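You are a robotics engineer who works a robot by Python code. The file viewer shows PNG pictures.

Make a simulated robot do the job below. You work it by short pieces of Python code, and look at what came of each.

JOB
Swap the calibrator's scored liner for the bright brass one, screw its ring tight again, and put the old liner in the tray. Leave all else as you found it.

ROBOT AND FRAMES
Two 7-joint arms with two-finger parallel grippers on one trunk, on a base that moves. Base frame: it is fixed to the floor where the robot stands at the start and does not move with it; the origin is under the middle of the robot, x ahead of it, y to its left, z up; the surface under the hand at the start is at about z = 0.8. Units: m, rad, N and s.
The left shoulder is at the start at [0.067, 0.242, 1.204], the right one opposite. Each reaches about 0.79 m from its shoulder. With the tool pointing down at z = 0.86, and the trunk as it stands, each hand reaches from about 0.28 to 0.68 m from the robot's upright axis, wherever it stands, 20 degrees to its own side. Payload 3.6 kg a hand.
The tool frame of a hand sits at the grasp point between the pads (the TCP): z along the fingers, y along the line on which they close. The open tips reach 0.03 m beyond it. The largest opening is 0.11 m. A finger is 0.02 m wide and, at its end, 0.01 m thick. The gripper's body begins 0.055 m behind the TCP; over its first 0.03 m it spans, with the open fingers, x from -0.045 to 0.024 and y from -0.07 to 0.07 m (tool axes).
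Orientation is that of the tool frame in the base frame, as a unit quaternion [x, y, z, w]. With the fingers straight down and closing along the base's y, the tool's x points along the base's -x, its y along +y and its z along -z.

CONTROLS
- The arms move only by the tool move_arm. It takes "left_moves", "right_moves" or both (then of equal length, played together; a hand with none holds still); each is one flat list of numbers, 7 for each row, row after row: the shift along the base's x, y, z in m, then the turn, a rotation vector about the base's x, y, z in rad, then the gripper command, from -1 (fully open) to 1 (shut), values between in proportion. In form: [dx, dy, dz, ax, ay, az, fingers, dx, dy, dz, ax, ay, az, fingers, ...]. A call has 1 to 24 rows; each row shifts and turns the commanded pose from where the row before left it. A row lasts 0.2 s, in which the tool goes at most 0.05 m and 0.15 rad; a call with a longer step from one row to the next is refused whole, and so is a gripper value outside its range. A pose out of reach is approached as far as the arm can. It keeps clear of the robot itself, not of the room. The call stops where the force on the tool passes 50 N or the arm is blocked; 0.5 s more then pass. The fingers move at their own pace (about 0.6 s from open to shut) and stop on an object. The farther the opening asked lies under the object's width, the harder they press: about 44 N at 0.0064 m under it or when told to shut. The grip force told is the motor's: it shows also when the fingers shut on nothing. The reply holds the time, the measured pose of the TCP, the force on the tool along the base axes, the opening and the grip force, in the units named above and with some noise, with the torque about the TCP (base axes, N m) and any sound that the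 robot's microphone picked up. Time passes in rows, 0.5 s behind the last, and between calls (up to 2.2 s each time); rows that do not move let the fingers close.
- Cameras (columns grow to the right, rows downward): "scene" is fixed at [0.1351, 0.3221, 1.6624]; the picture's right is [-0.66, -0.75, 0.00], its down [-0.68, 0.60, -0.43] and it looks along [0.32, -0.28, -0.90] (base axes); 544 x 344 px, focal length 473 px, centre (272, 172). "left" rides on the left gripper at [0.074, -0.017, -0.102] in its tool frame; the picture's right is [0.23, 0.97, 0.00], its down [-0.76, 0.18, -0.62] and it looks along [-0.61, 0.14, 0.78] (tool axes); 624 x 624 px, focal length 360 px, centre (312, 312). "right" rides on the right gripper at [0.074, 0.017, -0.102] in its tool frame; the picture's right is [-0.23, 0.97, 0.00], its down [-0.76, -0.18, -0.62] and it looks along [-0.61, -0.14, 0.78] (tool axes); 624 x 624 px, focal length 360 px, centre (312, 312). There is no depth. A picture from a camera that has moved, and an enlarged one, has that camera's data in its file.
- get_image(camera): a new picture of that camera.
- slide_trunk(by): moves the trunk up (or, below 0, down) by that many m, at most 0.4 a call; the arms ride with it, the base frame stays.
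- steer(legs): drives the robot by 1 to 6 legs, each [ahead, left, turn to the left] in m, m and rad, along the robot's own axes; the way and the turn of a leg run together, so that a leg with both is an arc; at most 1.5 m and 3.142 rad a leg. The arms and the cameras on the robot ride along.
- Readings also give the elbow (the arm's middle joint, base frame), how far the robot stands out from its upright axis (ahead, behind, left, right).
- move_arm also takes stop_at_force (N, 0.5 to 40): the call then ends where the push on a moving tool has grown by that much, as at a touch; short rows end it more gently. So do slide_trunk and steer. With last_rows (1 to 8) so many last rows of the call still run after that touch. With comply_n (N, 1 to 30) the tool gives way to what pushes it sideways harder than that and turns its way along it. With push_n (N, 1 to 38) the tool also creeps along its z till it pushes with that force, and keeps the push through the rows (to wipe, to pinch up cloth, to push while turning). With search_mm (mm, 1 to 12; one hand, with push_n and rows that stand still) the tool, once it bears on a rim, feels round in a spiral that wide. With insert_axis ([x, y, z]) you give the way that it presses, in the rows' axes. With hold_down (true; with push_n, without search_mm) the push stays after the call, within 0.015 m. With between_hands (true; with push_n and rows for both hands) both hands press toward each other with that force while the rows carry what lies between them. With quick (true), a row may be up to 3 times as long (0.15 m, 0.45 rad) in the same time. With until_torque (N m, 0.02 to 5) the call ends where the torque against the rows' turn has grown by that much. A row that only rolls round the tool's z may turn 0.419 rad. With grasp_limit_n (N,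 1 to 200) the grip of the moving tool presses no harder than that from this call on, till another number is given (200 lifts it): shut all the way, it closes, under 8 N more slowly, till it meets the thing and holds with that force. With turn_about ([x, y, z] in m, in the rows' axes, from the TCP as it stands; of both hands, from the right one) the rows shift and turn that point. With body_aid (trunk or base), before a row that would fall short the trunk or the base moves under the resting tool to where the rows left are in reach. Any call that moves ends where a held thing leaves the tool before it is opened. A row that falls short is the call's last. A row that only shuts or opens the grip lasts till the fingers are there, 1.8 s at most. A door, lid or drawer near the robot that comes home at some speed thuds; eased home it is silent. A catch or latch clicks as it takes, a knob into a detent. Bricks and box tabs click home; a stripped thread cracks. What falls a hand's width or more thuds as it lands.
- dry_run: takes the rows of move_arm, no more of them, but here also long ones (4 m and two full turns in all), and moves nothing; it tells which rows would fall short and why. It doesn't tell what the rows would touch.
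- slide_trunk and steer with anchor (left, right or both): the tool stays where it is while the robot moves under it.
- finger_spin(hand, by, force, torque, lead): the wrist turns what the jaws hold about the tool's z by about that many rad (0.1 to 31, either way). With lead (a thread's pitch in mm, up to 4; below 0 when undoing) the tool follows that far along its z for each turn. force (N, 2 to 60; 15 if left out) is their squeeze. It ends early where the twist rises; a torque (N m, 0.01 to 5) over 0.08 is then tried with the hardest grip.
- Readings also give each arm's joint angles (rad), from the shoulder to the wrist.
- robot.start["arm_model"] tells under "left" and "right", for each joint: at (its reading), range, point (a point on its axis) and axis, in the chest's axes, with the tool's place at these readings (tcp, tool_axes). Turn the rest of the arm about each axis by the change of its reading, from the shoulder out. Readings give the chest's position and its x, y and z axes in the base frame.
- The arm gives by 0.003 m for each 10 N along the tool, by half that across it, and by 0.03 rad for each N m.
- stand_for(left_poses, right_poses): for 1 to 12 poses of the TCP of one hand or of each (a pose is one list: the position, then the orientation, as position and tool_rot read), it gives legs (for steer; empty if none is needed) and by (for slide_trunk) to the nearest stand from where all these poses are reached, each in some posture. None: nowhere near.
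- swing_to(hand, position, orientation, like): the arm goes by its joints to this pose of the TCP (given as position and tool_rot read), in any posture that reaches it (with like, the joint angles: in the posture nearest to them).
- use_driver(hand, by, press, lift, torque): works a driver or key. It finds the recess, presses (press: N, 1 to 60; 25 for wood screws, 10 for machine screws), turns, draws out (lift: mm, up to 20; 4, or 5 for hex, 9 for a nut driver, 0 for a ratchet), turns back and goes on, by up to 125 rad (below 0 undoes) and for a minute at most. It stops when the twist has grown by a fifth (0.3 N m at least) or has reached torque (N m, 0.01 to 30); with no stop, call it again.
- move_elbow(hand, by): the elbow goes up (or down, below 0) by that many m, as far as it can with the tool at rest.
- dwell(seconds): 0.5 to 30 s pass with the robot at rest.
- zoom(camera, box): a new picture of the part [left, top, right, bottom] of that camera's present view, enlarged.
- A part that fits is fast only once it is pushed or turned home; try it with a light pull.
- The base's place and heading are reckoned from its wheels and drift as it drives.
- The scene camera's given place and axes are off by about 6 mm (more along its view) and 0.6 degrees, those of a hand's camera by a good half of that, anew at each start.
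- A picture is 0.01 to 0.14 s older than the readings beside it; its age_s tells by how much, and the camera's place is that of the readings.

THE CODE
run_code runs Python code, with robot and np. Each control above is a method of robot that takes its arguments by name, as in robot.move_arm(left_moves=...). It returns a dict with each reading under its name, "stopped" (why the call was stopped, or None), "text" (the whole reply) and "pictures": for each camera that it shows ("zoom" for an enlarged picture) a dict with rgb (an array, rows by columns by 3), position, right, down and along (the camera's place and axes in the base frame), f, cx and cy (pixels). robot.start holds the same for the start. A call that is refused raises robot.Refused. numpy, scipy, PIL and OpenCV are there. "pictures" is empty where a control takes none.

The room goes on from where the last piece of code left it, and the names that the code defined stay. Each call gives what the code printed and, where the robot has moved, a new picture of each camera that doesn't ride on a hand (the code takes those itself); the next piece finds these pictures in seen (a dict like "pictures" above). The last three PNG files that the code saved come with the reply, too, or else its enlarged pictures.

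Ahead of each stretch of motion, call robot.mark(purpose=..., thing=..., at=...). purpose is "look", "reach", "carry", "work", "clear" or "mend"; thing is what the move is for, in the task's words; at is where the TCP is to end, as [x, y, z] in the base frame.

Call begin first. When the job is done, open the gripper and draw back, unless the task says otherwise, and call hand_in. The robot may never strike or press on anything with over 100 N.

Request:
begin()

```text
The code runs in /workdir/runs/start0.
time: 0.0
left_position: [0.3929, 0.4151, 1.0079]
left_tool_rot: [0.0, 1.0, 0.0, 0.0]
left_wrist_force: [0.1, -0.4, 0.1]
left_torque: [0.01, 0.0, -0.05]
left_grip_width: 0.1101
left_grasp_force: 0.1
left_joint angles: [0.853, 1.374, -0.649, 2.021, 2.197, -2.114, 1.295]
left_elbow: [0.1366, 0.543, 1.1596]
right_position: [0.4399, -0.0169, 1.0411]
right_tool_rot: [0.0, 1.0, -0.001, 0.0]
right_wrist_force: [-0.3, 1.0, 0.2]
right_torque: [-0.01, 0.01, -0.03]
right_grip_width: 0.11
right_grasp_force: 0.0
right_joint angles: [1.827, 0.271, -1.635, 1.719, -2.039, 1.845, -2.283]
right_elbow: [0.3745, -0.2976, 1.2421]
trunk travel left (down, up): [-0.32, 0.443]
robot x, y, heading: [-0.0044, -0.0048, -0.006]
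stands out: [0.499, 0.274, 0.615, 0.351]
chest position: [0.0487, 0.0001, 1.2066]
chest axes: [[0.9914, 0.0, -0.1307], [0.0, 1.0, -0.0002], [0.1307, 0.0002, 0.9914]]
at 0 s; pictures: scene
```

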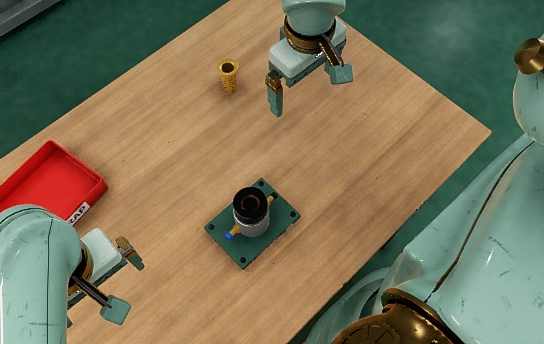

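```python
from PIL import Image
print(robot.start.keys())
print(robot.start['arm_model'])
def save(p,name):
    Image.fromarray(np.asarray(p['rgb']).astype(np.uint8)).save(name)
z1=robot.zoom(camera='scene',box=[200,170,305,275])['pictures']['zoom']; save(z1,'z1.png')
z2=robot.zoom(camera='scene',box=[195,45,260,110])['pictures']['zoom']; save(z2,'z2.png')
z3=robot.zoom(camera='scene',box=[0,120,160,280])['pictures']['zoom']; save(z3,'z3.png')
for z in (z1,z2,z3):
    print({k:(v if k!='rgb' else v.shape) for k,v in z.items()})
```

```text
dict_keys(['stopped', 'text', 'time', 'left_position', 'left_tool_rot', 'left_wrist_force', 'left_torque', 'left_grip_width', 'left_grasp_force', 'left_joint angles', 'left_elbow', 'right_position', 'right_tool_rot', 'right_wrist_force', 'right_torque', 'right_grip_width', 'right_grasp_force', 'right_joint angles', 'right_elbow', 'trunk travel left (down, up)', 'robot x, y, heading', 'stands out', 'chest position', 'chest axes', 'pictures', 'arm_model'])
{'left': {'at': [0.85416, 1.3741, -0.65014, 2.02109, 2.19772, -2.11324, 1.29451], 'range': [[-1.15192, 2.96706], [-0.40143, 2.56563], [-2.56563, 2.56563], [0.03491, 2.51327], [-2.86234, 2.86234], [-2.86234, 2.86234], [-3.00197, 3.00197]], 'point': [[0.0194, 0.1735, 0.0002], [0.0194, 0.2415, 0.0002], [0.0332, 0.3333, -0.0117], [0.0936, 0.544, -0.0336], [0.1844, 0.5191, -0.0116], [0.343, 0.4147, 0.0364], [0.3502, 0.4147, -0.0181]], 'axis': [[0.0, -1.0, -0.0002], [0.6565, -0.0001, 0.7543], [-0.1473, -0.9808, 0.1281], [0.1915, -0.1553, -0.9691], [-0.8095, 0.5333, -0.2454], [-0.8914, -0.2375, 0.3861], [-0.1316, -0.0004, 0.9913]], 'slides': [False, False, False, False, False, False, False], 'tcp': [0.368, 0.4147, -0.1519], 'tool_axes': [[-0.9913, -0.0012, -0.1316], [-0.0013, 1.0, 0.0002], [0.1316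, 0.0004, -0.9913]]}, 'right': {'at': [1.82788, 0.27035, -1.63502, 1.71828, -2.03802, 1.84429, -2.28359], 'range': [[-1.15192, 2.96706], [-0.40143, 2.56563], [-2.56563, 2.56563], [0.03491, 2.51327], [-2.86234, 2.86234], [-2.86234, 2.86234], [-3.00197, 3.00197]], 'point': [[0.0194, -0.1739, 0.0002], [0.0194, -0.2419, 0.0002], [0.1066, -0.2669, 0.0231], [0.3181, -0.2972, 0.0769], [0.3585, -0.2095, 0.0813], [0.3848, -0.0155, 0.0754], [0.392, -0.0155, 0.0208]], 'axis': [[0.0, -1.0, -0.0002], [0.2548, 0.0002, -0.967], [0.9319, -0.2671, 0.2455], [-0.2377, 0.0616, 0.9694], [0.1341, 0.9905, -0.0301], [-0.584, 0.5663, -0.5815], [0.131, 0.0002, -0.9914]], 'slides': [False, False, False, False, False, False, False], 'tcp': [0.4097, -0.0155, -0.113], 'tool_axes': [[-0.9914, 0.0, -0.131], [0.0, 1.0, 0.0002], [0.131, 0.0002, -0.9914]]}}
{'position': array([0.1351, 0.3221, 1.6624]), 'right': array([-0.6608, -0.7506,  0.    ]), 'down': array([-0.6777,  0.5966, -0.4298]), 'along': array([ 0.3226, -0.284 , -0.9029]), 'f': 1548.2, 'cx': 335.9, 'cy': 6.6, 'age_s': 0.04, 'rgb': (344, 544, 3)}
{'position': array([0.1351, 0.3221, 1.6624]), 'right': array([-0.6608, -0.7506,  0.    ]), 'down': array([-0.6777,  0.5966, -0.4298]), 'along': array([ 0.3226, -0.284 , -0.9029]), 'f': 2501.0, 'cx': 507.5, 'cy': 672.1, 'age_s': 0.04, 'rgb': (344, 544, 3)}
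{'position': array([0.1351, 0.3221, 1.6624]), 'right': array([-0.6608, -0.7506,  0.    ]), 'down': array([-0.6777,  0.5966, -0.4298]), 'along': array([ 0.3226, -0.284 , -0.9029]), 'f': 1016.0, 'cx': 584.8, 'cy': 111.8, 'age_s': 0.04, 'rgb': (344, 544, 3)}
at 0 s; pictures: z1.png, z2.png, z3.png
```

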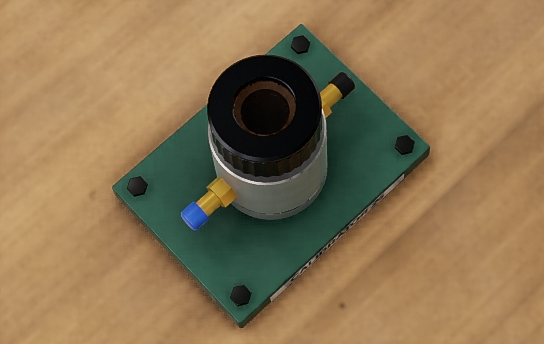

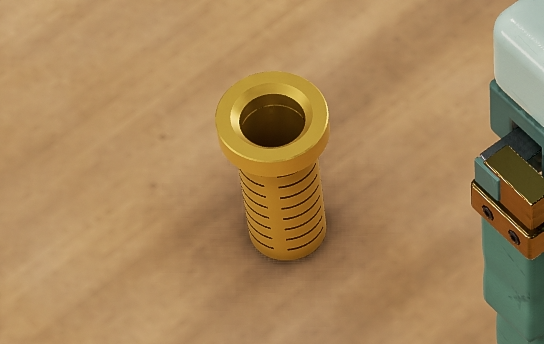

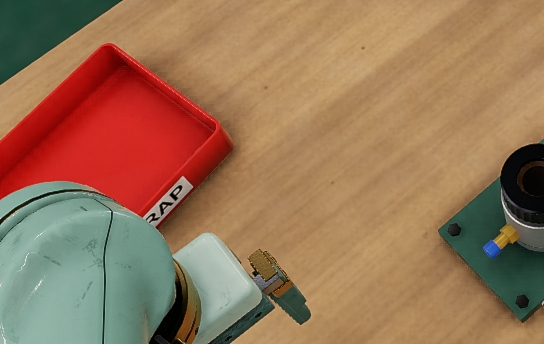

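```python
L0=robot.get_image(camera='left')['pictures']['left']; save(L0,'L0.png')
R0=robot.get_image(camera='right')['pictures']['right']; save(R0,'R0.png')
S0=robot.get_image(camera='scene')['pictures']['scene']
Image.fromarray(S0['rgb']).resize((1088,688),Image.LANCZOS).save('S0.png')
for z in (L0,R0,S0):
    print({k:(v if k!='rgb' else v.shape) for k,v in z.items()})
```

```text
{'position': array([0.3189, 0.3989, 1.1098]), 'right': array([-2.284e-01,  9.736e-01, -8.000e-04]), 'down': array([0.7614, 0.1791, 0.623 ]), 'along': array([ 0.6067,  0.1417, -0.7822]), 'f': 360.0, 'cx': 312.0, 'cy': 312.0, 'age_s': 0.033, 'rgb': (624, 624, 3)}
{'position': array([0.3654, 0.0027, 1.1435]), 'right': array([ 2.282e-01,  9.736e-01, -2.000e-04]), 'down': array([ 0.7622, -0.1785,  0.6223]), 'along': array([ 0.6058, -0.1421, -0.7828]), 'f': 360.0, 'cx': 312.0, 'cy': 312.0, 'age_s': 0.051, 'rgb': (624, 624, 3)}
{'position': array([0.1351, 0.3221, 1.6624]), 'right': array([-0.6608, -0.7506,  0.    ]), 'down': array([-0.6777,  0.5966, -0.4298]), 'along': array([ 0.3226, -0.284 , -0.9029]), 'f': 472.6, 'cx': 272.0, 'cy': 172.0, 'age_s': 0.04, 'rgb': (344, 544, 3)}
at 0 s; pictures: L0.png, R0.png, S0.png
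```

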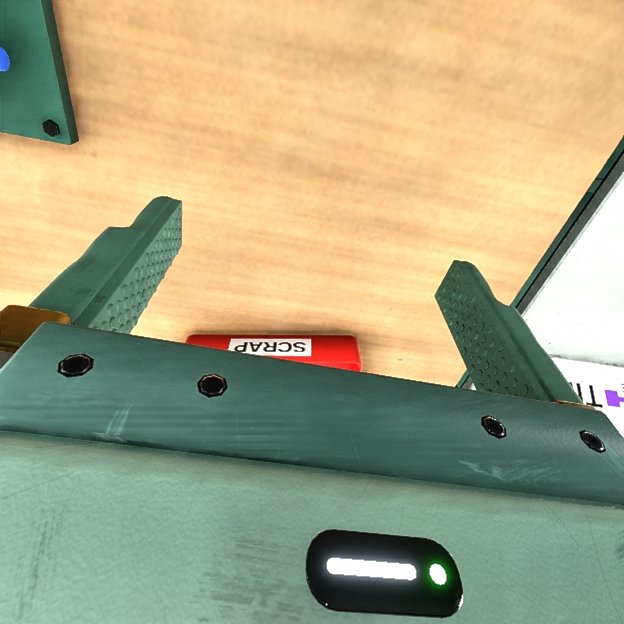

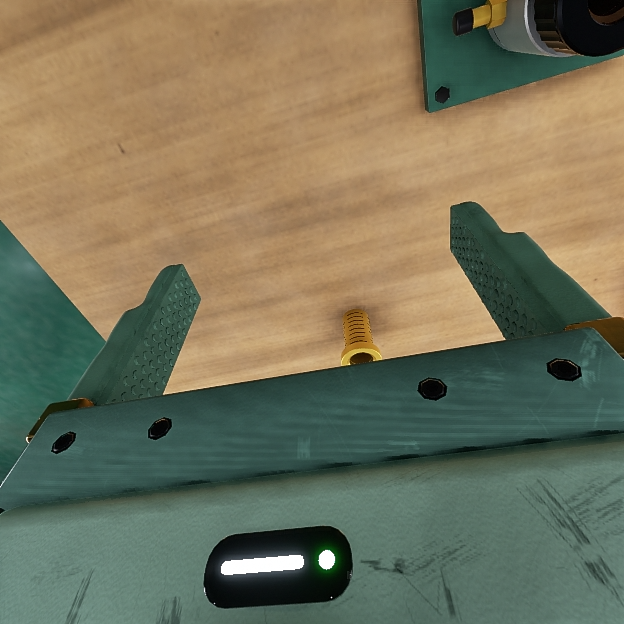

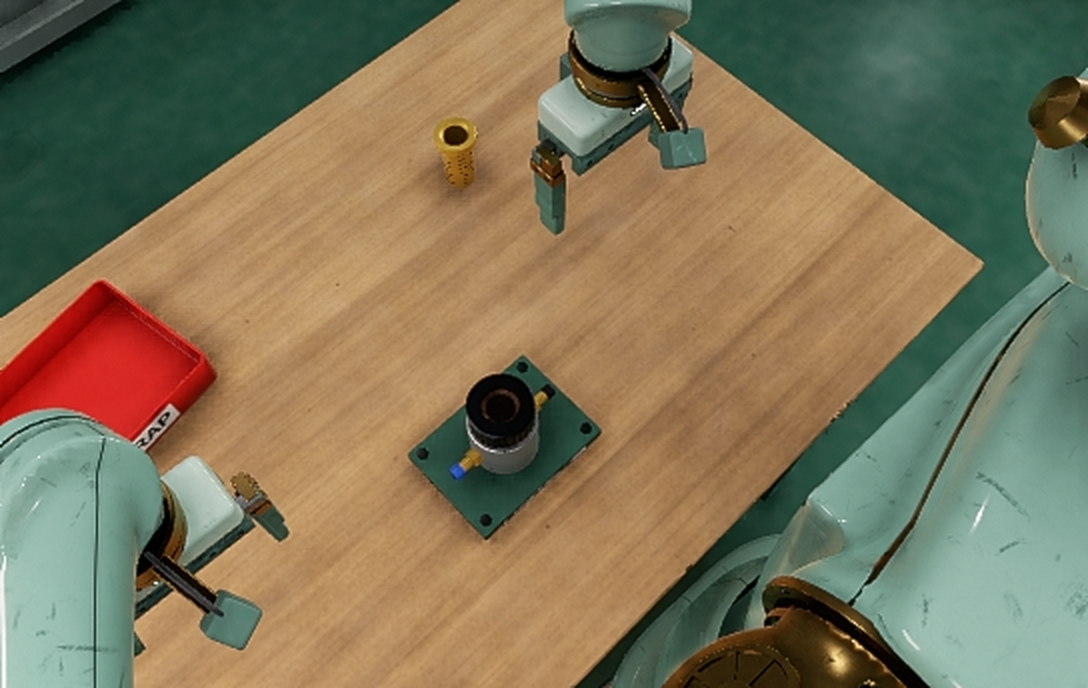

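```python
def ray(p,u,v):
    d=np.array(p['along'])+np.array(p['right'])*(u-p['cx'])/p['f']+np.array(p['down'])*(v-p['cy'])/p['f']
    return np.array(p['position']),d/np.linalg.norm(d)
def onz(p,u,v,z):
    o,d=ray(p,u,v); return o+d*(z-o[2])/d[2]
def proj(p,X):
    d=np.array(X)-np.array(p['position'])
    w=d@np.array(p['along'])
    return np.stack([p['cx']+p['f']*(d@np.array(p['right']))/w,p['cy']+p['f']*(d@np.array(p['down']))/w],-1)
def tri(*obs):
    A=np.zeros((3,3));b=np.zeros(3)
    rs=[ray(*o) for o in obs]
    for o,d in rs:
        M=np.eye(3)-np.outer(d,d);A+=M;b+=M@o
    X=np.linalg.solve(A,b)
    return X,[float(np.linalg.norm(np.cross(X-o,d))) for o,d in rs]
np.set_printoptions(precision=4,suppress=True)
print('bolt far right',tri((z1,300,44),(R0,442,94)))
print('bolt far left',tri((z1,137,186),(L0,51,128)))
print('corner',tri((z1,301,24),(R0,428,112)))
print('corner',tri((z1,112,187),(L0,72,143)))
print('liner top',tri((z2,272,116),(R0,361,358)))
print('liner base',tri((z2,288,235),(R0,357,316)))
for n,(u,v) in dict(a=(300,44),b=(137,186),c=(404,145),d=(240,296)).items(): print(n,onz(z1,u,v,0.815))
print('ring',[onz(z1,265,107,z) for z in (0.88,0.89,0.9,0.91)])
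zr=robot.zoom(camera='right',box=[410,0,624,130])['pictures']['zoom']; save(zr,'zr.png')
zl=robot.zoom(camera='right',box=[310,290,410,390])['pictures']['zoom']; save(zl,'zl.png')
z4=robot.zoom(camera='scene',box=[220,180,285,245])['pictures']['zoom']; save(z4,'z4.png')
for z in (zr,zl,z4):
    print({k:(v if k!='rgb' else v.shape) for k,v in z.items()})
```

```text
bolt far right (array([0.4289, 0.0905, 0.8244]), [0.0011902113127909106, 0.0011902113127908423])
bolt far left (array([0.4289, 0.2153, 0.8027]), [0.002877981002349194, 0.0028779810023492995])
corner (array([0.4397, 0.0805, 0.8208]), [0.0011782628225356472, 0.00117826282253577])
corner (array([0.4397, 0.2258, 0.7964]), [0.00342330931762924, 0.0034233093176293168])
liner top (array([ 0.6547, -0.0127,  0.872 ]), [0.004856725137662735, 0.0048567251376625455])
liner base (array([ 0.6466, -0.0084,  0.8085]), [0.0031487528954335436, 0.003148752895433668])
a [0.4335 0.0881 0.815 ]
b [0.4277 0.2168 0.815 ]
c [0.3448 0.0847 0.815 ]
d [0.3392 0.2135 0.815 ]
ring [array([0.3948, 0.1448, 0.88  ]), array([0.3915, 0.1471, 0.89  ]), array([0.3881, 0.1493, 0.9   ]), array([0.3848, 0.1516, 0.91  ])]
{'position': array([0.3654, 0.0027, 1.1435]), 'right': array([ 0.2282,  0.9736, -0.0002]), 'down': array([ 0.7622, -0.1785,  0.6223]), 'along': array([ 0.6058, -0.1421, -0.7828]), 'f': 1049.7, 'cx': -285.8, 'cy': 909.8, 'age_s': 0.051, 'rgb': (624, 624, 3)}
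{'position': array([0.3654, 0.0027, 1.1435]), 'right': array([ 0.2282,  0.9736, -0.0002]), 'down': array([ 0.7622, -0.1785,  0.6223]), 'along': array([ 0.6058, -0.1421, -0.7828]), 'f': 2246.3, 'cx': 12.5, 'cy': 137.3, 'age_s': 0.051, 'rgb': (624, 624, 3)}
{'position': array([0.1351, 0.3221, 1.6624]), 'right': array([-0.6608, -0.7506,  0.    ]), 'down': array([-0.6777,  0.5966, -0.4298]), 'along': array([ 0.3226, -0.284 , -0.9029]), 'f': 2501.0, 'cx': 375.2, 'cy': -42.3, 'age_s': 0.04, 'rgb': (344, 544, 3)}
at 0 s; pictures: zr.png, zl.png, z4.png
```

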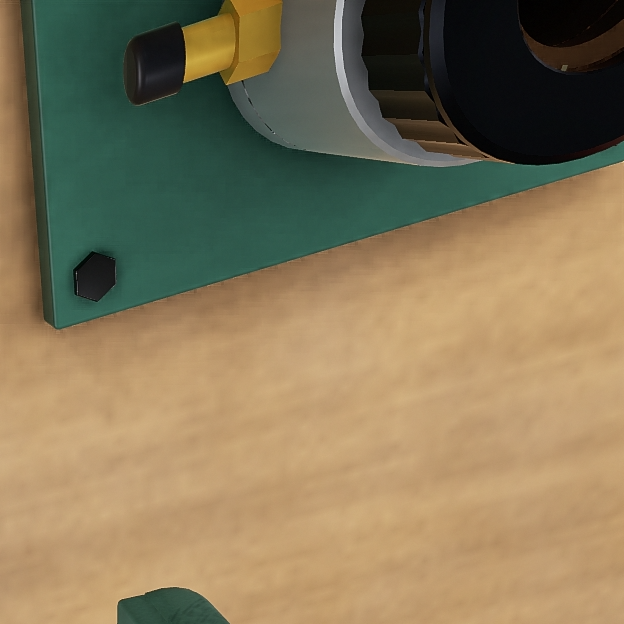

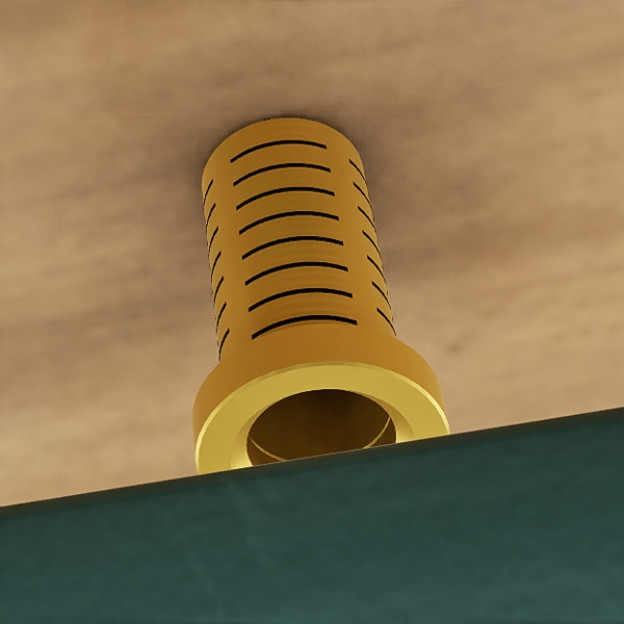

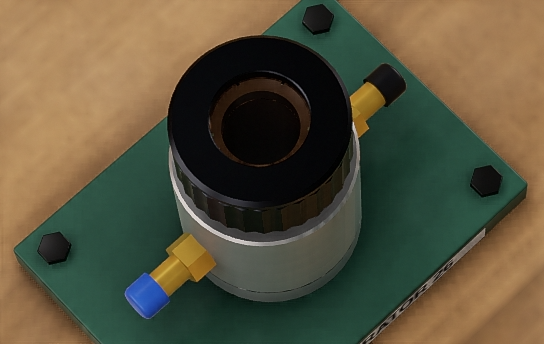

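```python
from scipy.spatial.transform import Rotation as Rot
def qyaw(y): return (Rot.from_euler('z',y)*Rot.from_quat([0,1,0,0])).as_quat()
for n,(u,v) in dict(a=(105,44),b=(222,122)).items(): print(n,onz(z3,u,v,0.835))
print('tray bottom corner',onz(z3,234,147,0.8))
print('tray L', onz(L0,188,337,0.8), onz(L0,358,338,0.8))
print('table', onz(S0,492,132,0.8), onz(S0,0,160,0.8), onz(S0,230,0,0.8))
r=robot.dry_run(right_moves=[0.386-0.4399,0.151+0.0169,0.98-1.0411,0,0,-1.2,-1]); print(r['text']); print(r.keys())
r=robot.dry_run(right_moves=[0.386-0.4399,0.151+0.0169,0.98-1.0411,0,0,-1.2,-1, 0,0,-0.06,0,0,0,-1, 0,0,0,0,0,1.57,-1]); print(r['text'])
r=robot.stand_for(left_poses=[[0.65,-0.01,0.88,*qyaw(-0.5)],[0.65,-0.01,0.98,*qyaw(-0.5)],[0.386,0.151,0.92,*qyaw(-0.5)],[0.65,0.42,0.88,*qyaw(0)]],right_poses=[[0.386,0.151,0.92,*qyaw(-1.2)]]); print(r['text'])
```

```text
a [0.7786 0.3511 0.835 ]
b [0.6383 0.313  0.835 ]
tray bottom corner [0.6306 0.3182 0.8   ]
tray L [0.6285 0.3229 0.8   ] [0.5847 0.5161 0.8   ]
table [ 0.2071 -0.3586  0.8   ] [0.8313 0.4505 0.8   ] [ 0.8606 -0.1798  0.8   ]
every row is in reach
dict_keys(['stopped', 'text', 'every row is in reach', 'pictures'])
every row is in reach
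legs: [[0.075, 0.075, 0.0], [0.0, 0.0, -0.262]]
by: 0.0
at 0 s; pictures: scene
```

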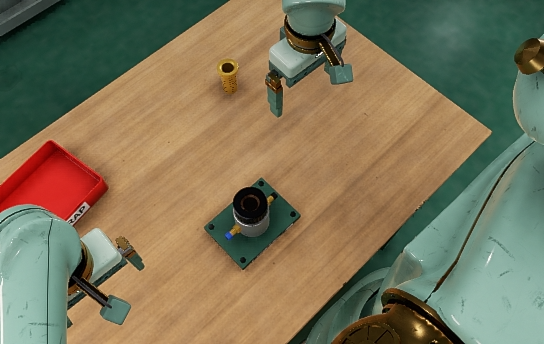

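```python
Lp=np.array(robot.start['left_position']); Rp=np.array(robot.start['right_position'])
def dr(hand,pts):
    cur=(Lp if hand=='left' else Rp).copy(); cy=0; rows=[]
    for p in pts:
        rows+=[*(np.array(p[:3])-cur),0,0,p[3]-cy,-1]; cur=np.array(p[:3]); cy=p[3]
    return robot.dry_run(**{hand+'_moves':[float(x) for x in rows]})['text']
for y in (0,-0.5,-1.0):
    print('L liner',y,dr('left',[[0.65,0.2,0.98,y],[0.65,-0.01,0.96,y],[0.65,-0.01,0.89,y]]))
print('L calib',dr('left',[[0.386,0.151,1.0,-0.5],[0.386,0.151,0.92,-0.5]]))
for x in (0.64,0.66,0.68,0.70):
    print('L tray',x,dr('left',[[x,0.40,0.98,0],[x,0.40,0.89,0]]))
print('R liner',dr('right',[[0.65,-0.01,0.98,0],[0.65,-0.01,0.89,0]]))
```

```text
L liner 0 left hand would fall short: row 2, 3 (row 2: the arm is stretched; short by 0.095 m and 0.0 rad; the last pose is in reach with the trunk moved by -0.1 m; with body_aid the robot looks for a place from which the rows are in reach)
L liner -0.5 left hand would fall short: row 2, 3 (row 2: the arm is stretched; short by 0.096 m and 0.0 rad; the last pose is in reach with the trunk moved by -0.1 m; with body_aid the robot looks for a place from which the rows are in reach)
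L liner -1.0 left hand would fall short: row 2, 3 (row 2: the arm is stretched; short by 0.096 m and 0.0 rad; the last pose is in reach with the trunk moved by -0.1 m; with body_aid the robot looks for a place from which the rows are in reach)
L calib every row is in reach
L tray 0.64 left hand would fall short: row 2 (row 2: the arm is stretched; short by 0.02 m and 0.0 rad; the last pose is in reach with the trunk moved by -0.15 m; with body_aid the robot looks for a place from which the rows are in reach)
L tray 0.66 left hand would fall short: row 1, 2 (row 1: the arm is stretched; short by 0.012 m and 0.0 rad; the last pose is in reach with the trunk moved by -0.15 m; with body_aid the robot looks for a place from which the rows are in reach)
L tray 0.68 left hand would fall short: row 1, 2 (row 1: the arm is stretched; short by 0.032 m and 0.0 rad; the last pose is in reach with the trunk moved by -0.1 m; with body_aid the robot looks for a place from which the rows are in reach)
L tray 0.7 left hand would fall short: row 1, 2 (row 1: the arm is stretched; short by 0.053 m and 0.0 rad; the last pose is in reach with the trunk moved by -0.15 m; with body_aid the robot looks for a place from which the rows are in reach)
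R liner right hand would fall short: row 1, 2 (row 1: joint 7 at its end (1 is at the shoulder); short by 0.034 m and 0.017 rad; the last pose is in reach with the trunk moved by -0.1 m; with body_aid the robot looks for a place from which the rows are in reach)
at 0 s; pictures: scene
```

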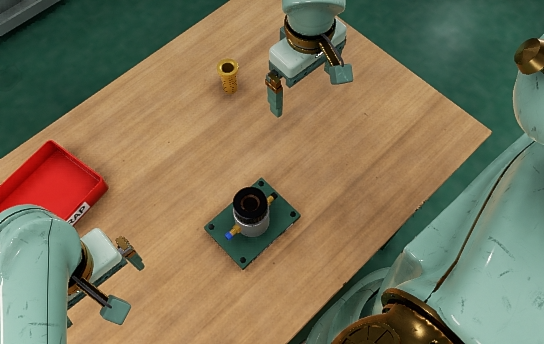

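```python
def sf(l=None,r=None):
    kw={}
    if l: kw['left_poses']=[[*p[:3],*map(float,qyaw(p[3]))] for p in l]
    if r: kw['right_poses']=[[*p[:3],*map(float,qyaw(p[3]))] for p in r]
    return robot.stand_for(**kw)['text'].replace('\n',' ')
print(sf(l=[[0.65,-0.01,0.89,-0.5]]))
print(sf(l=[[0.65,-0.01,0.89,-0.5],[0.65,-0.01,0.95,-0.5]]))
print(sf(l=[[0.68,0.40,0.89,0]]))
print(sf(l=[[0.68,0.40,0.89,0],[0.386,0.151,0.92,0],[0.386,0.151,1.01,0]]))
print(sf(r=[[0.65,-0.01,0.89,-0.8]]))
print(sf(l=[[0.68,0.40,0.89,0],[0.386,0.151,0.92,0],[0.386,0.151,1.01,0],[0.65,-0.01,0.89,0]],r=[[0.386,0.151,0.92,-1.2]]))
print('R liner',dr('right',[[0.65,-0.01,0.98,-1.0],[0.65,-0.01,0.89,-1.0]]))
for x in (0.72,0.76,0.80,0.85):
    print('L far',x,dr('left',[[x,0.40,0.89,0]]))
for y in (-0.05,-0.1,-0.15):
    print('L far',y,dr('left',[[0.66,y,0.89,0]]))
```

```text
legs: [[0.0, 0.0, -0.524]] by: -0.1
legs: [[0.0, 0.0, -0.524]] by: -0.1
legs: [[0.075, 0.075, 0.0], [0.0, 0.0, -0.524]] by: 0.0
legs: [[0.075, 0.15, 0.0], [0.0, 0.0, -0.262]] by: 0.0
legs: [[0.075, 0.075, 0.0], [0.0, 0.0, 0.262]] by: 0.0
legs: [] by: -0.3
R liner right hand would fall short: row 1, 2 (row 1: the arm is stretched; short by 0.029 m and 0.122 rad; the last pose is in reach with the trunk moved by -0.1 m; with body_aid the robot looks for a place from which the rows are in reach)
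L far 0.72 left hand would fall short: row 1 (row 1: the arm is stretched; short by 0.085 m and 0.0 rad; the last pose is in reach with the trunk moved by -0.2 m; with body_aid the robot looks for a place from which the rows are in reach)
L far 0.76 left hand would fall short: row 1 (row 1: the arm is stretched; short by 0.125 m and 0.0 rad; no clear posture reaches the last pose from here; it does with the base 0.1 m ahead and 0.0 to the left and the trunk moved by -0.15; with body_aid the robot looks for a place from which the rows are in reach)
L far 0.8 left hand would fall short: row 1 (row 1: the arm is stretched; short by 0.165 m and 0.0 rad; no clear posture reaches the last pose from here; it does with the base 0.1 m ahead and 0.0 to the left and the trunk moved by -0.3; with body_aid the robot looks for a place from which the rows are in reach)
L far 0.85 left hand would fall short: row 1 (row 1: the arm is stretched; short by 0.214 m and 0.0 rad; no clear posture reaches the last pose from here; it does with the base 0.2 m ahead and 0.0 to the left and the trunk moved by -0.15; with body_aid the robot looks for a place from which the rows are in reach)
L far -0.05 left hand would fall short: row 1 (row 1: the arm is stretched; short by 0.084 m and 0.0 rad; the last pose is in reach with the trunk moved by -0.2 m; with body_aid the robot looks for a place from which the rows are in reach)
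L far -0.1 left hand would fall short: row 1 (row 1: the arm would meet the other arm; short by 0.116 m and 0.0 rad; no clear posture reaches the last pose from here; it does with the base 0.1 m ahead and 0.0 to the left and the trunk moved by -0.3; with body_aid the robot looks for a place from which the rows are in reach)
L far -0.15 left hand would fall short: row 1 (row 1: the arm would meet the other arm; short by 0.157 m and 0.0 rad; no clear posture reaches the last pose from here; it does with the base 0.071 m ahead and -0.071 to the left and the trunk moved by -0.3; with body_aid the robot looks for a place from which the rows are in reach)
at 0 s; pictures: scene
```

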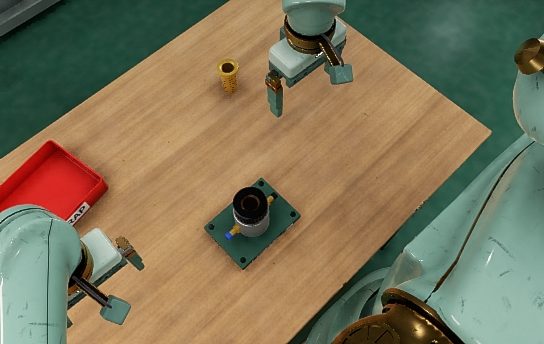

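```python
print('near table edge',onz(S0,288,343,0.8))
robot.mark(purpose='reach',thing="calibrator's ring",at=[0.386,0.151,0.92])
st=robot.slide_trunk(by=-0.15,anchor='both'); print(st['text'])
Lp=np.array(st['left_position']); Rp=np.array(st['right_position'])
for y in (0,-0.5):
    print('L liner',y,dr('left',[[0.65,0.2,0.98,y],[0.65,-0.01,0.96,y],[0.65,-0.01,0.89,y]]))
print('L calib',dr('left',[[0.386,0.151,1.0,-0.5],[0.386,0.151,0.92,-0.5]]))
for x in (0.66,0.68,0.70):
    print('L tray',x,dr('left',[[x,0.40,0.98,0],[x,0.40,0.89,0]]))
print('R calib',dr('right',[[0.386,0.151,0.98,-1.2],[0.386,0.151,0.92,-1.2],[0.386,0.151,0.92,0.4]]))
```

```text
near table edge [0.1799 0.2459 0.8   ]
time: 2.4
left_position: [0.3926, 0.4154, 1.0082]
left_tool_rot: [0.0, 1.0, 0.0, 0.0]
left_wrist_force: [-0.1, 0.2, -0.3]
left_torque: [-0.02, 0.0, 0.0]
left_grip_width: 0.1101
left_grasp_force: 0.0
left_joint angles: [1.253, 1.459, -0.599, 2.094, 2.765, -2.56, 1.672]
left_elbow: [0.1603, 0.5478, 1.0848]
left hand out of reach, approached as far as the arm can: row 1
right_position: [0.4397, -0.0145, 1.0404]
right_tool_rot: [0.0, 1.0, -0.001, 0.0]
right_wrist_force: [0.6, -0.4, 0.5]
right_torque: [0.02, -0.02, 0.01]
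right_grip_width: 0.11
right_grasp_force: 0.1
right_joint angles: [2.14, 0.278, -1.489, 1.766, -1.923, 2.059, -2.316]
right_elbow: [0.3954, -0.3001, 1.194]
trunk travel left (down, up): [-0.207, 0.556]
robot x, y, heading: [-0.0044, -0.0048, -0.006]
stands out: [0.499, 0.275, 0.619, 0.352]
chest position: [0.0882, -0.0008, 1.0956]
chest axes: [[0.9705, 0.0, -0.2409], [0.0, 1.0, -0.0002], [0.2409, 0.0002, 0.9705]]
L liner 0 every row is in reach
L liner -0.5 every row is in reach
L calib every row is in reach
L tray 0.66 every row is in reach
L tray 0.68 every row is in reach
L tray 0.7 left hand would fall short: row 1, 2 (row 1: the arm is stretched; short by 0.018 m and 0.0 rad; the last pose is in reach with the trunk moved by -0.05 m; with body_aid the robot looks for a place from which the rows are in reach)
R calib every row is in reach
at 2 s; pictures: scene
```

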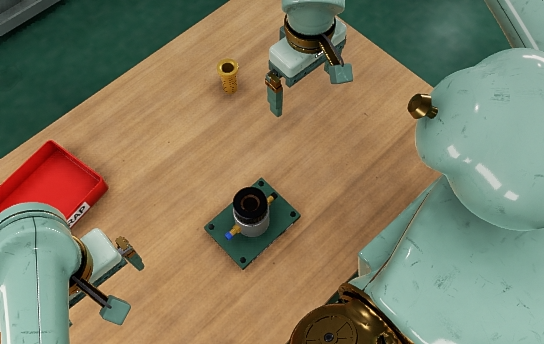

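```python
def G(w): return float(np.clip(1-2*w/0.11,-1,1))
grip={'left':-1.0,'right':-1.0}
def pose(h): return np.array(st[h+'_position']),Rot.from_quat(st[h+'_tool_rot'])
def yaw_of(h):
    x=pose(h)[1].apply([-1,0,0]); return float(np.arctan2(x[1],x[0]))
def plan(h,pts,yaw=None,g=None,n=None,vmax=0.04,wmax=0.14,rot=None,rnd=0.03):
    p0,r0=pose(h)
    P=[p0]+[np.array(p,float) for p in pts]
    # rounded polyline
    D=[P[0]]
    for i in range(1,len(P)-1):
        a,b,c=P[i-1],P[i],P[i+1]
        r=min(rnd,0.45*np.linalg.norm(b-a),0.45*np.linalg.norm(c-b))
        s=b+(a-b)/np.linalg.norm(a-b)*r; e=b+(c-b)/np.linalg.norm(c-b)*r
        for t in np.linspace(0,1,9): D.append((1-t)**2*s+2*t*(1-t)*b+t*t*e)
    D.append(P[-1]); D=np.array(D)
    s=np.r_[0,np.cumsum(np.linalg.norm(np.diff(D,axis=0),axis=1))]
    if rot is None and yaw is not None: rot=Rot.from_quat(qyaw(yaw))
    rv=(rot*r0.inv()).as_rotvec() if rot is not None else np.zeros(3)
    def prof(n):
        w=np.ones(n)
        if n>=3: w[0]=0.5; w[-1]=0.4
        if n>=6: w[-2]=0.8
        return np.r_[0,np.cumsum(w)/w.sum()]
    if n is None:
        n=1
        while np.diff(prof(n)).max()*s[-1]>vmax or np.diff(prof(n)).max()*np.linalg.norm(rv)>wmax: n+=1
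    u=prof(n)
    Q=np.stack([np.interp(u*s[-1],s,D[:,k]) for k in range(3)],1)
    g=grip[h] if g is None else g
    rows=[[*(Q[i+1]-Q[i]),*(rv*(u[i+1]-u[i])),g] for i in range(n)]
    return np.array(rows)
def show(r,hs=('left','right')):
    print('t',r['time'],'stopped',r['stopped'])
    for l in r['text'].split('\n'):
        k=l.split(':')[0]
        if k in('time','robot x, y, heading','stands out','chest axes','trunk travel left (down, up)'): continue
        if (k.startswith('left_') and 'left' not in hs) or (k.startswith('right_') and 'right' not in hs): continue
        print('  ',l)
def go(left=None,right=None,quiet=False,**kw):
    global st
    if left is not None: kw['left_moves']=[float(x) for x in np.ravel(left)]
    if right is not None: kw['right_moves']=[float(x) for x in np.ravel(right)]
    st=robot.move_arm(**kw)
    if left is not None: grip['left']=float(np.ravel(left)[-1])
    if right is not None: grip['right']=float(np.ravel(right)[-1])
    if not quiet: show(st,[h for h,v in(('left',left),('right',right)) if v is not None])
    return st
def pic(c,name=None):
    p=robot.get_image(camera=c)['pictures'][c]
    if name: save(p,name)
    return p
def zm(c,box,name=None):
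    p=robot.zoom(camera=c,box=[int(b) for b in box])['pictures']['zoom']
    if name: save(p,name)
    return p
robot.mark(purpose='reach',thing="calibrator's ring",at=[0.386,0.151,0.92])
rows=plan('right',[[0.386,0.151,0.975]],yaw=-1.2,g=G(0.09)); print(len(rows))
go(right=rows)
R1=pic('right','R1.png')
print({k:v for k,v in R1.items() if k!='rgb'})
```

```text
10
t 5.1 stopped None
   right_position: [0.384, 0.1499, 0.9738]
   right_tool_rot: [0.565, 0.825, 0.0, -0.002]
   right_wrist_force: [-0.6, 0.1, 0.5]
   right_torque: [0.02, 0.05, -0.03]
   right_grip_width: 0.0901
   right_grasp_force: 0.0
   right_joint angles: [1.93, -0.246, -1.435, 1.463, -2.176, 2.08, -0.923]
   right_elbow: [0.3994, -0.1377, 1.1275]
   right joints allow a turn about the tool's z of: [4.189, -2.094]
   chest position: [0.0874, 0.0005, 1.0945]
{'position': array([0.3746, 0.2239, 1.0755]), 'right': array([ 0.9902,  0.1393, -0.0014]), 'down': array([ 0.11  , -0.7766,  0.6202]), 'along': array([ 0.0854, -0.6143, -0.7844]), 'f': 360.0, 'cx': 312.0, 'cy': 312.0, 'age_s': 0.05}
at 5 s; pictures: scene, R1.png
```

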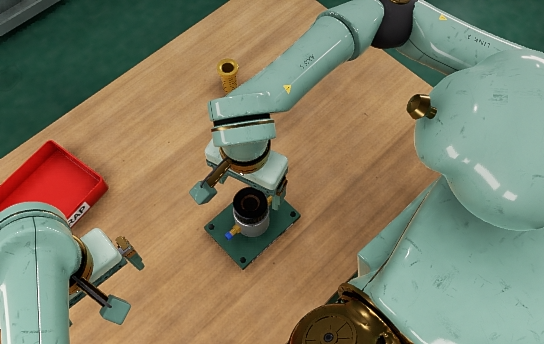

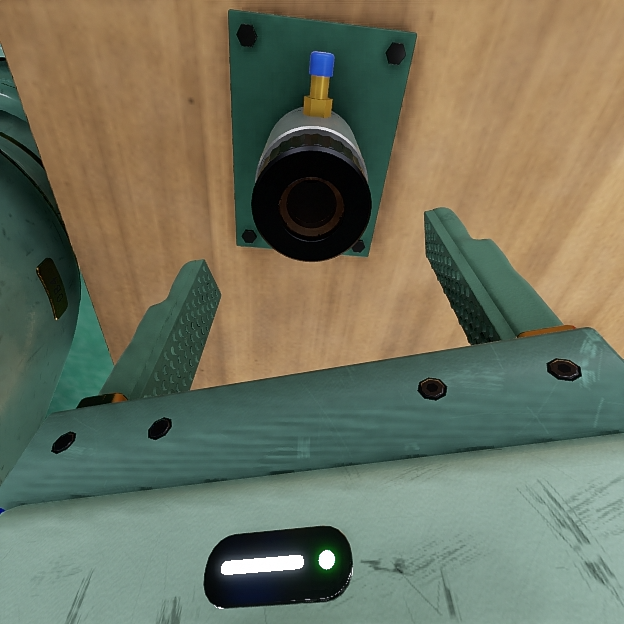

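```python
stR1=dict(st)
R1z=zm('right',[230,105,395,270],'R1z.png')
R1b=zm('right',[190,0,460,270],'R1b.png')
S1z=zm('scene',[185,130,315,260],'S1z.png')
for z in (R1z,R1b,S1z): print({k:v for k,v in z.items() if k!='rgb'})
print('far right bolt R0-R1',tri((R1,358.5,246),(zr,95,277)))
for n,a,b in (('a',(300,44),(358.5,246)),('b',(137,186),(396,53.5)),('c',(404,145),(249,236.5)),('d',(240,296),(247,35))):
    print(n,tri((z1,*a),(R1,*b)))
print('ring',tri((z4,260,118),(R1,311.5,208)))
print('tips',proj(R1,pose('right')[0]+pose('right')[1].apply([[0.01,0.045,0.03],[-0.01,0.045,0.03],[0.01,-0.045,0.03],[-0.01,-0.045,0.03]])))
```

```text
{'position': array([0.3746, 0.2239, 1.0755]), 'right': array([ 0.9902,  0.1393, -0.0014]), 'down': array([ 0.11  , -0.7766,  0.6202]), 'along': array([ 0.0854, -0.6143, -0.7844]), 'f': 1361.4, 'cx': 310.1, 'cy': 782.8, 'age_s': 0.05}
{'position': array([0.3746, 0.2239, 1.0755]), 'right': array([ 0.9902,  0.1393, -0.0014]), 'down': array([ 0.11  , -0.7766,  0.6202]), 'along': array([ 0.0854, -0.6143, -0.7844]), 'f': 832.0, 'cx': 282.0, 'cy': 721.1, 'age_s': 0.05}
{'position': array([0.1351, 0.3221, 1.6624]), 'right': array([-0.6608, -0.7506,  0.    ]), 'down': array([-0.6777,  0.5966, -0.4298]), 'along': array([ 0.3226, -0.284 , -0.9029]), 'f': 1250.5, 'cx': 330.2, 'cy': 111.1, 'age_s': 0.039}
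far right bolt R0-R1 (array([0.4303, 0.0928, 0.8161]), [9.794469634923969e-05, 9.794469634923662e-05])
a (array([0.4339, 0.0875, 0.8083]), [0.0020905437479751903, 0.0020905437479751257])
b (array([0.4212, 0.2191, 0.8338]), [3.909211383382701e-05, 3.909211383387405e-05])
c (array([0.3438, 0.0862, 0.8145]), [0.0018803864616106364, 0.0018803864616106203])
d (array([0.3383, 0.2147, 0.8195]), [0.0006678349431056843, 0.0006678349431056573])
ring (array([0.3852, 0.1527, 0.9058]), [0.002674222484386847, 0.0026742224843868405])
tips [[418.6606 209.7718]
 [420.9964 254.8269]
 [199.0438 257.2493]
 [217.643  295.2266]]
at 5 s; pictures: R1z.png, R1b.png, S1z.png
```

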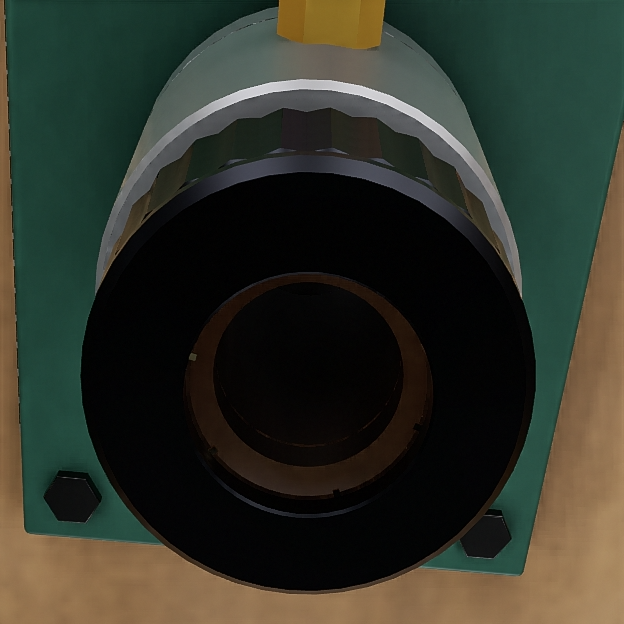

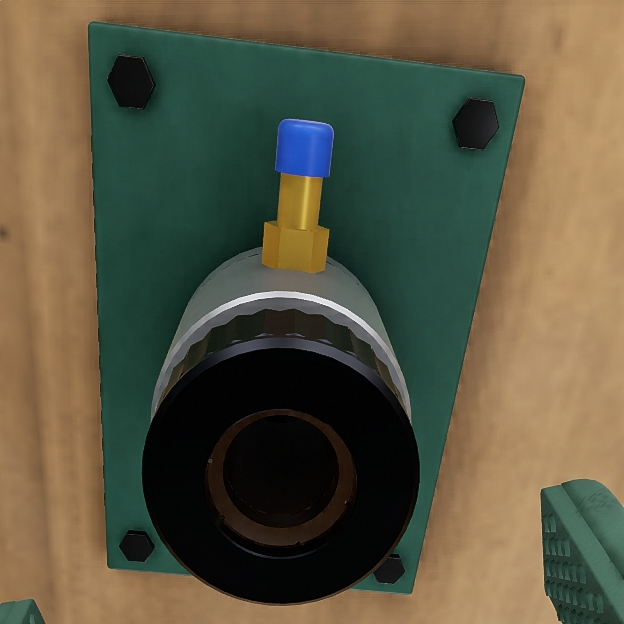

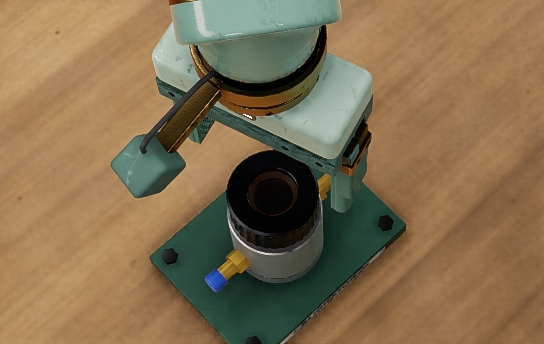

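```python
from scipy.optimize import least_squares
def cam_corr(p,c):
    # c: 3 shifts + 3 turns in camera axes
    M=np.stack([p['right'],p['down'],p['along']],1)
    q=dict(p); q['position']=np.array(p['position'])+M@c[:3]
    M2=M@Rot.from_rotvec(c[3:]).as_matrix()
    q['right'],q['down'],q['along']=M2.T
    return q
def circ_res(p,pts,c,r,z):
    out=[]
    for u,v in pts:
        X=onz(p,u,v,z); d=X[:2]-c; Y=np.r_[c+d/np.linalg.norm(d)*r,z]
        e=proj(p,Y)-[u,v]
        out.append(np.linalg.norm(e)*np.sign(np.linalg.norm(d)-r))
    return np.array(out)
names=dict(cx=.385,cy=.152,yaw=.04,ba=.044,bb=.064,bz=.815,pa=.055,pb=.075,pz=.81,rz=.905,rr=.029,hr=.016,rbz=.885,rbr=.031,br=.033,fw=.009,fz=.03)
keys=list(names)
s0=robot.start
def unpack(x): return dict(zip(keys,x[:len(keys)])),x[len(keys):].reshape(3,6)
def res(x):
    m,C=unpack(x); c=np.array([m['cx'],m['cy']]); Rz=Rot.from_euler('z',m['yaw'])
    def P(a,b,z): return np.r_[c,0]+Rz.apply([a,b,z])
    B={k:P(sa*m['ba'],sb*m['bb'],m['bz']) for k,(sa,sb) in dict(a=(1,-1),b=(1,1),c=(-1,-1),d=(-1,1)).items()}
    K={k:P(sa*m['pa'],sb*m['pb'],m['pz']) for k,(sa,sb) in dict(a=(1,-1),b=(1,1),c=(-1,-1),d=(-1,1)).items()}
    S=lambda p:cam_corr(p,C[0]); L=lambda p:cam_corr(p,C[1]); R=lambda p:cam_corr(p,C[2])
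    o=[]
    def pt(p,X,uv,s): o.extend((proj(p,X)-uv)/s)
    for k,uv in dict(a=(300,44),b=(137,185.5),c=(404,144.5),d=(240,295.5)).items(): pt(S(z1),B[k],uv,1.2)
    pt(R(R1b),B['d'],(132,82),2);pt(R(R1b),B['b'],(476,124),2);pt(R(R1z),B['c'],(72.5,499.5),3);pt(R(R1z),B['a'],(486,538),3)
    for k,uv in dict(d=(90,23),b=(524,77),c=(108,567),a=(412,593)).items(): pt(R(R1b),K[k],uv,2)
    pt(R(zr),B['a'],(96,277),3); pt(R(zr),K['a'],(56,328),3)
    pt(L(L0),B['b'],(51,128),1.2); pt(L(L0),K['b'],(72,143.5),1.2)
    o.extend(circ_res(R(R1z),[(308,172),(308,590),(84,375),(532,375)],c,m['rr'],m['rz'])/3)
    o.extend(circ_res(R(R1z),[(308,272),(308,517),(183,392),(434,392)],c,m['hr'],m['rz'])/3)
    o.extend(circ_res(S(z4),[(169,120),(352,120),(260,37),(260,203)],c,m['rr'],m['rz'])/2)
    o.extend(circ_res(R(zr),[(444,30),(550,163)],c,m['rr'],m['rz'])/3)
    o.extend(circ_res(R(R1z),[(308,108)],c,m['rbr'],m['rbz'])/3)
    o.extend(circ_res(R(zr),[(361,40)],c,m['rbr'],m['rbz'])/3)
    o.extend(circ_res(S(z4),[(262,234)],c,m['rbr'],m['rbz'])/2)
    o.append((m['rbr']-m['rr']-0.0015)/0.0005)
    o.extend(circ_res(R(R1z),[(310,88),(102,265),(516,265)],c,m['br'],m['rbz'])/5)
    def fing(p,s,h,obs):
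        T=np.array(s[h+'_position']);Q=Rot.from_quat(s[h+'_tool_rot']);w=s[h+'_grip_width']/2
        for (sx,sy),uv in obs.items(): pt(p,T+Q.apply([sx*m['fw'],sy*w,m['fz']]),uv,1.5)
    fing(R(R1),stR1,'right',{(1,1):(424.5,212),(-1,1):(426,255),(1,-1):(204,261),(-1,-1):(221,293)})
    fing(R(R0),s0,'right',{(1,1):(451,207),(-1,1):(451,249),(1,-1):(183,265),(-1,-1):(201,299)}) if False else None
    fing(L(L0),s0,'left',{(1,-1):(181,200),(-1,-1):(182,245),(1,1):(454,261),(-1,1):(435,296)})
    o.extend(C[0]/np.r_[[.005]*3,[.008]*3]);o.extend(C[1]/np.r_[[.003]*3,[.005]*3]);o.extend(C[2]/np.r_[[.003]*3,[.005]*3])
    return np.array(o)
x0=np.r_[list(names.values()),np.zeros(18)]
sol=least_squares(res,x0,x_scale=0.001)
m,C=unpack(sol.x); sd=np.sqrt(np.diag(np.linalg.inv(sol.jac.T@sol.jac)))
for k,s in zip(keys,sd): print(k,round(m[k],4),round(s,4))
print(C); print(sol.cost,len(sol.fun)); print(np.round(sol.fun,1))
```

```text
cx 0.3822 0.0003
cy 0.154 0.0004
yaw 0.0456 0.0033
ba 0.0438 0.0003
bb 0.0638 0.0003
bz 0.8161 0.0024
pa 0.0544 0.0003
pb 0.0742 0.0003
pz 0.8117 0.0024
rz 0.9073 0.0022
rr 0.0287 0.0002
hr 0.0165 0.0002
rbz 0.8802 0.0026
rbr 0.0297 0.0004
br 0.0312 0.0004
fw 0.0093 0.0002
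fz 0.0288 0.0021
[[-0.0003  0.0021  0.0039 -0.0034 -0.0001 -0.0034]
 [-0.0035  0.0026  0.0023  0.0043 -0.0043  0.001 ]
 [-0.0021  0.0008 -0.0017  0.0028  0.0024 -0.0026]]
16.007537943167716 87
[-0.   0.1 -0.2  0.2  0.  -0.   0.2 -0.4 -0.2 -0.2  0.5 -0.1 -0.1  0.1
 -0.4 -0.4  0.1 -0.2  0.4  0.2  0.4 -0.2 -0.4  0.1  0.2  0.5  0.1  0.4
 -0.1 -0.8  0.  -0.2 -1.4 -1.6  1.1  0.5  0.7 -0.1 -0.2 -0.5  1.1  1.2
  0.  -0.1 -0.6  1.3 -0.7 -0.1 -0.1 -1.1  1.1 -0.6 -0.7 -1.   0.9 -0.8
 -0.1  0.3 -1.   0.1  1.1  0.5  1.1 -0.4  0.2 -0.1 -0.5 -0.3 -0.1 -0.1
  0.4  0.8 -0.4 -0.  -0.4 -1.2  0.9  0.8  0.9 -0.9  0.2 -0.7  0.3 -0.6
  0.6  0.5 -0.5]
at 5 s; pictures: none, as the robot has not moved
```

```python
AX=np.array([0.3822,0.154])
robot.mark(purpose='reach',thing="calibrator's ring",at=[*AX,0.917])
go(right=plan('right',[[*AX,0.917]],yaw=-1.2,g=G(0.078),vmax=0.025))
R2=pic('right','R2.png'); stR2=dict(st)
R2z=zm('right',[210,160,420,370],'R2z.png')
from PIL import ImageDraw
def overlay(p,circles,name,c=None):
    q=cam_corr(p,c) if c is not None else p
    im=Image.fromarray(p['rgb']).copy(); d=ImageDraw.Draw(im)
    for cx,cy,z,r in circles:
        t=np.linspace(0,2*np.pi,73)
        for u,v in proj(q,np.stack([cx+r*np.cos(t),cy+r*np.sin(t),z+0*t],1)): d.ellipse([u-1,v-1,u+1,v+1],fill=(255,0,255))
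    im.save(name)
overlay(R2z,[(*AX,m['rz'],m['rr']),(*AX,m['rz'],m['hr']),(*AX,m['rbz'],m['rbr'])],'R2z.png',C[2])
```

```text
t 6.5 stopped None
   right_position: [0.383, 0.1547, 0.9202]
   right_tool_rot: [0.565, 0.825, -0.002, 0.004]
   right_wrist_force: [0.2, 0.3, 0.3]
   right_torque: [-0.02, 0.02, 0.03]
   right_grip_width: 0.078
   right_grasp_force: 0.1
   right_joint angles: [1.817, -0.26, -1.506, 1.477, -2.248, 2.012, -0.873]
   right_elbow: [0.401, -0.1346, 1.0896]
   right joints allow a turn about the tool's z of: [4.189, -2.269]
   chest position: [0.0872, 0.0006, 1.0948]
at 7 s; pictures: scene, R2.png, R2z.png
```

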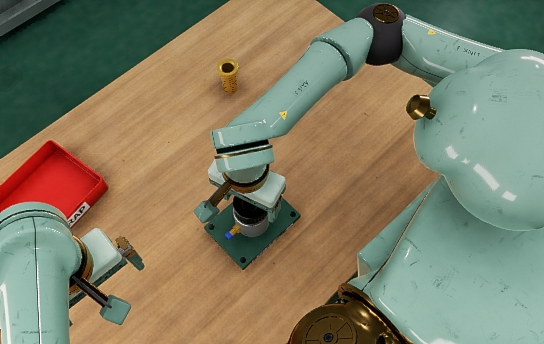

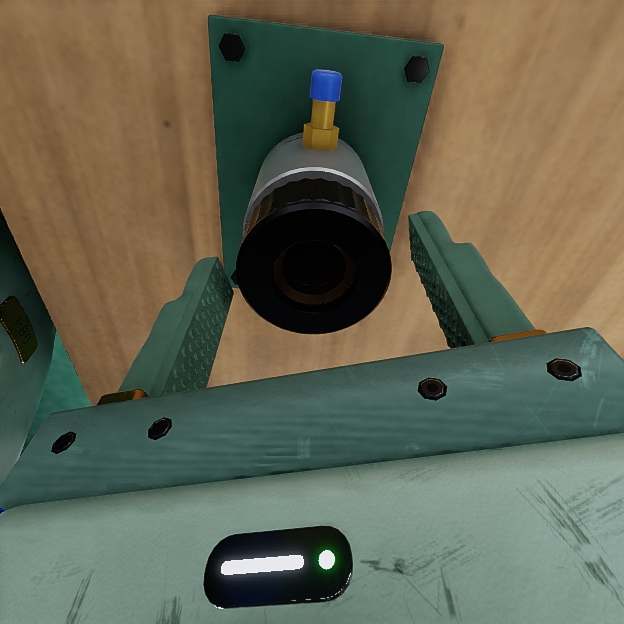

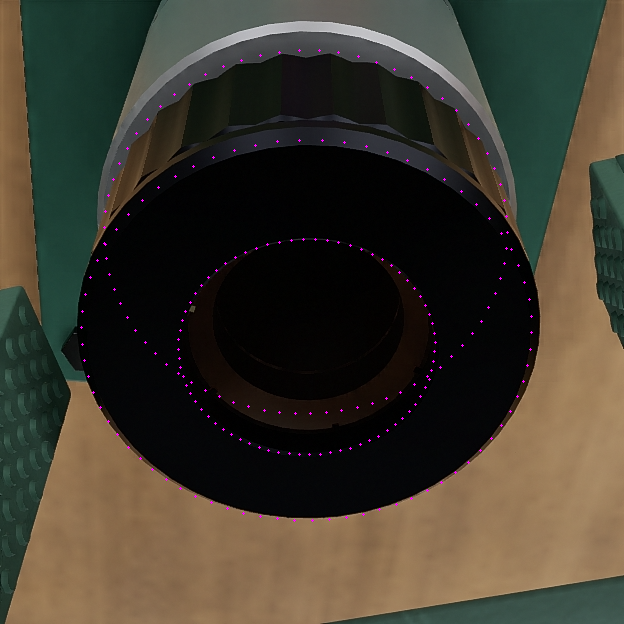

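```python
rows=np.vstack([plan('right',[[*AX,0.917]],yaw=-1.2,g=G(0.07),n=1),[0,0,0,0,0,0,1]])
go(right=rows,grasp_limit_n=30)
R3=pic('right','R3.png'); stR3=dict(st)
S3z=zm('scene',[185,140,315,270],'S3z.png')
```

```text
t 8.7 stopped None
   right_position: [0.3841, 0.1523, 0.9155]
   right_tool_rot: [0.566, 0.825, 0.001, -0.003]
   right_wrist_force: [1.6, 0.4, 0.5]
   right_torque: [0.06, 0.03, 0.0]
   right_grip_width: 0.0595
   right_grasp_force: 26.7
   right_joint angles: [1.803, -0.25, -1.504, 1.491, -2.25, 2.0, -0.864]
   right_elbow: [0.4015, -0.1374, 1.0892]
   right joints allow a turn about the tool's z of: [4.189, -2.269]
   chest position: [0.0877, 0.0008, 1.0947]
at 9 s; pictures: scene, R3.png, S3z.png
```

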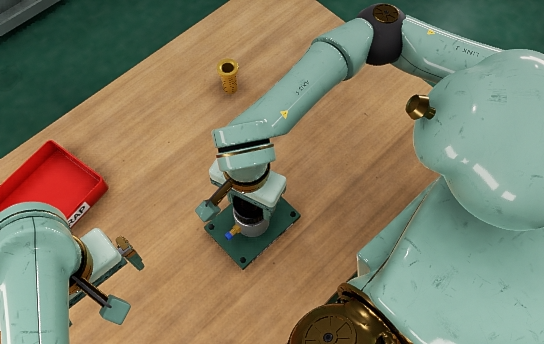

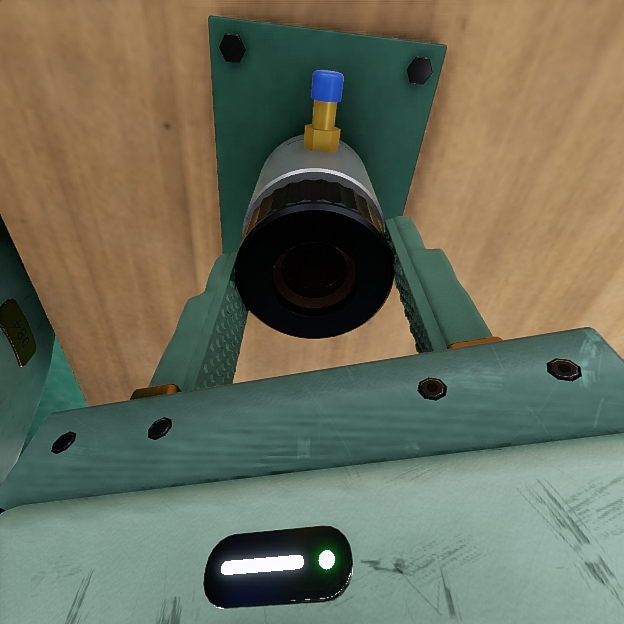

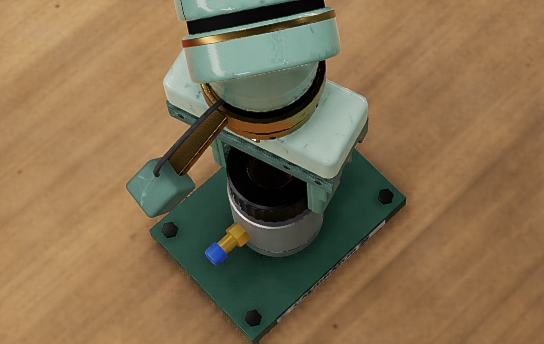

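```python
for i in range(4):
    r=robot.get_image(camera='right'); p=r['pictures']['right']; print(p['position'],p['along'],list(r.keys()))
print(R3['position'],R3['along'])
R3z=zm('right',[210,160,420,370])
overlay(R3z,[(*AX,m['rz'],m['rr']),(*AX,m['rz'],m['hr']),(*AX,m['rbz'],m['rbr'])],'R3z.png',C[2])
```

```text
[0.3732 0.2267 1.0171] [ 0.0852 -0.6125 -0.7858] ['stopped', 'text', 'taken', 'pictures']
[0.3732 0.2267 1.0171] [ 0.0852 -0.6125 -0.7858] ['stopped', 'text', 'taken', 'pictures']
[0.3732 0.2267 1.0171] [ 0.0852 -0.6125 -0.7858] ['stopped', 'text', 'taken', 'pictures']
[0.3732 0.2267 1.0171] [ 0.0852 -0.6125 -0.7858] ['stopped', 'text', 'taken', 'pictures']
[0.3732 0.2267 1.0171] [ 0.0852 -0.6125 -0.7858]
at 9 s; pictures: R3z.png
```

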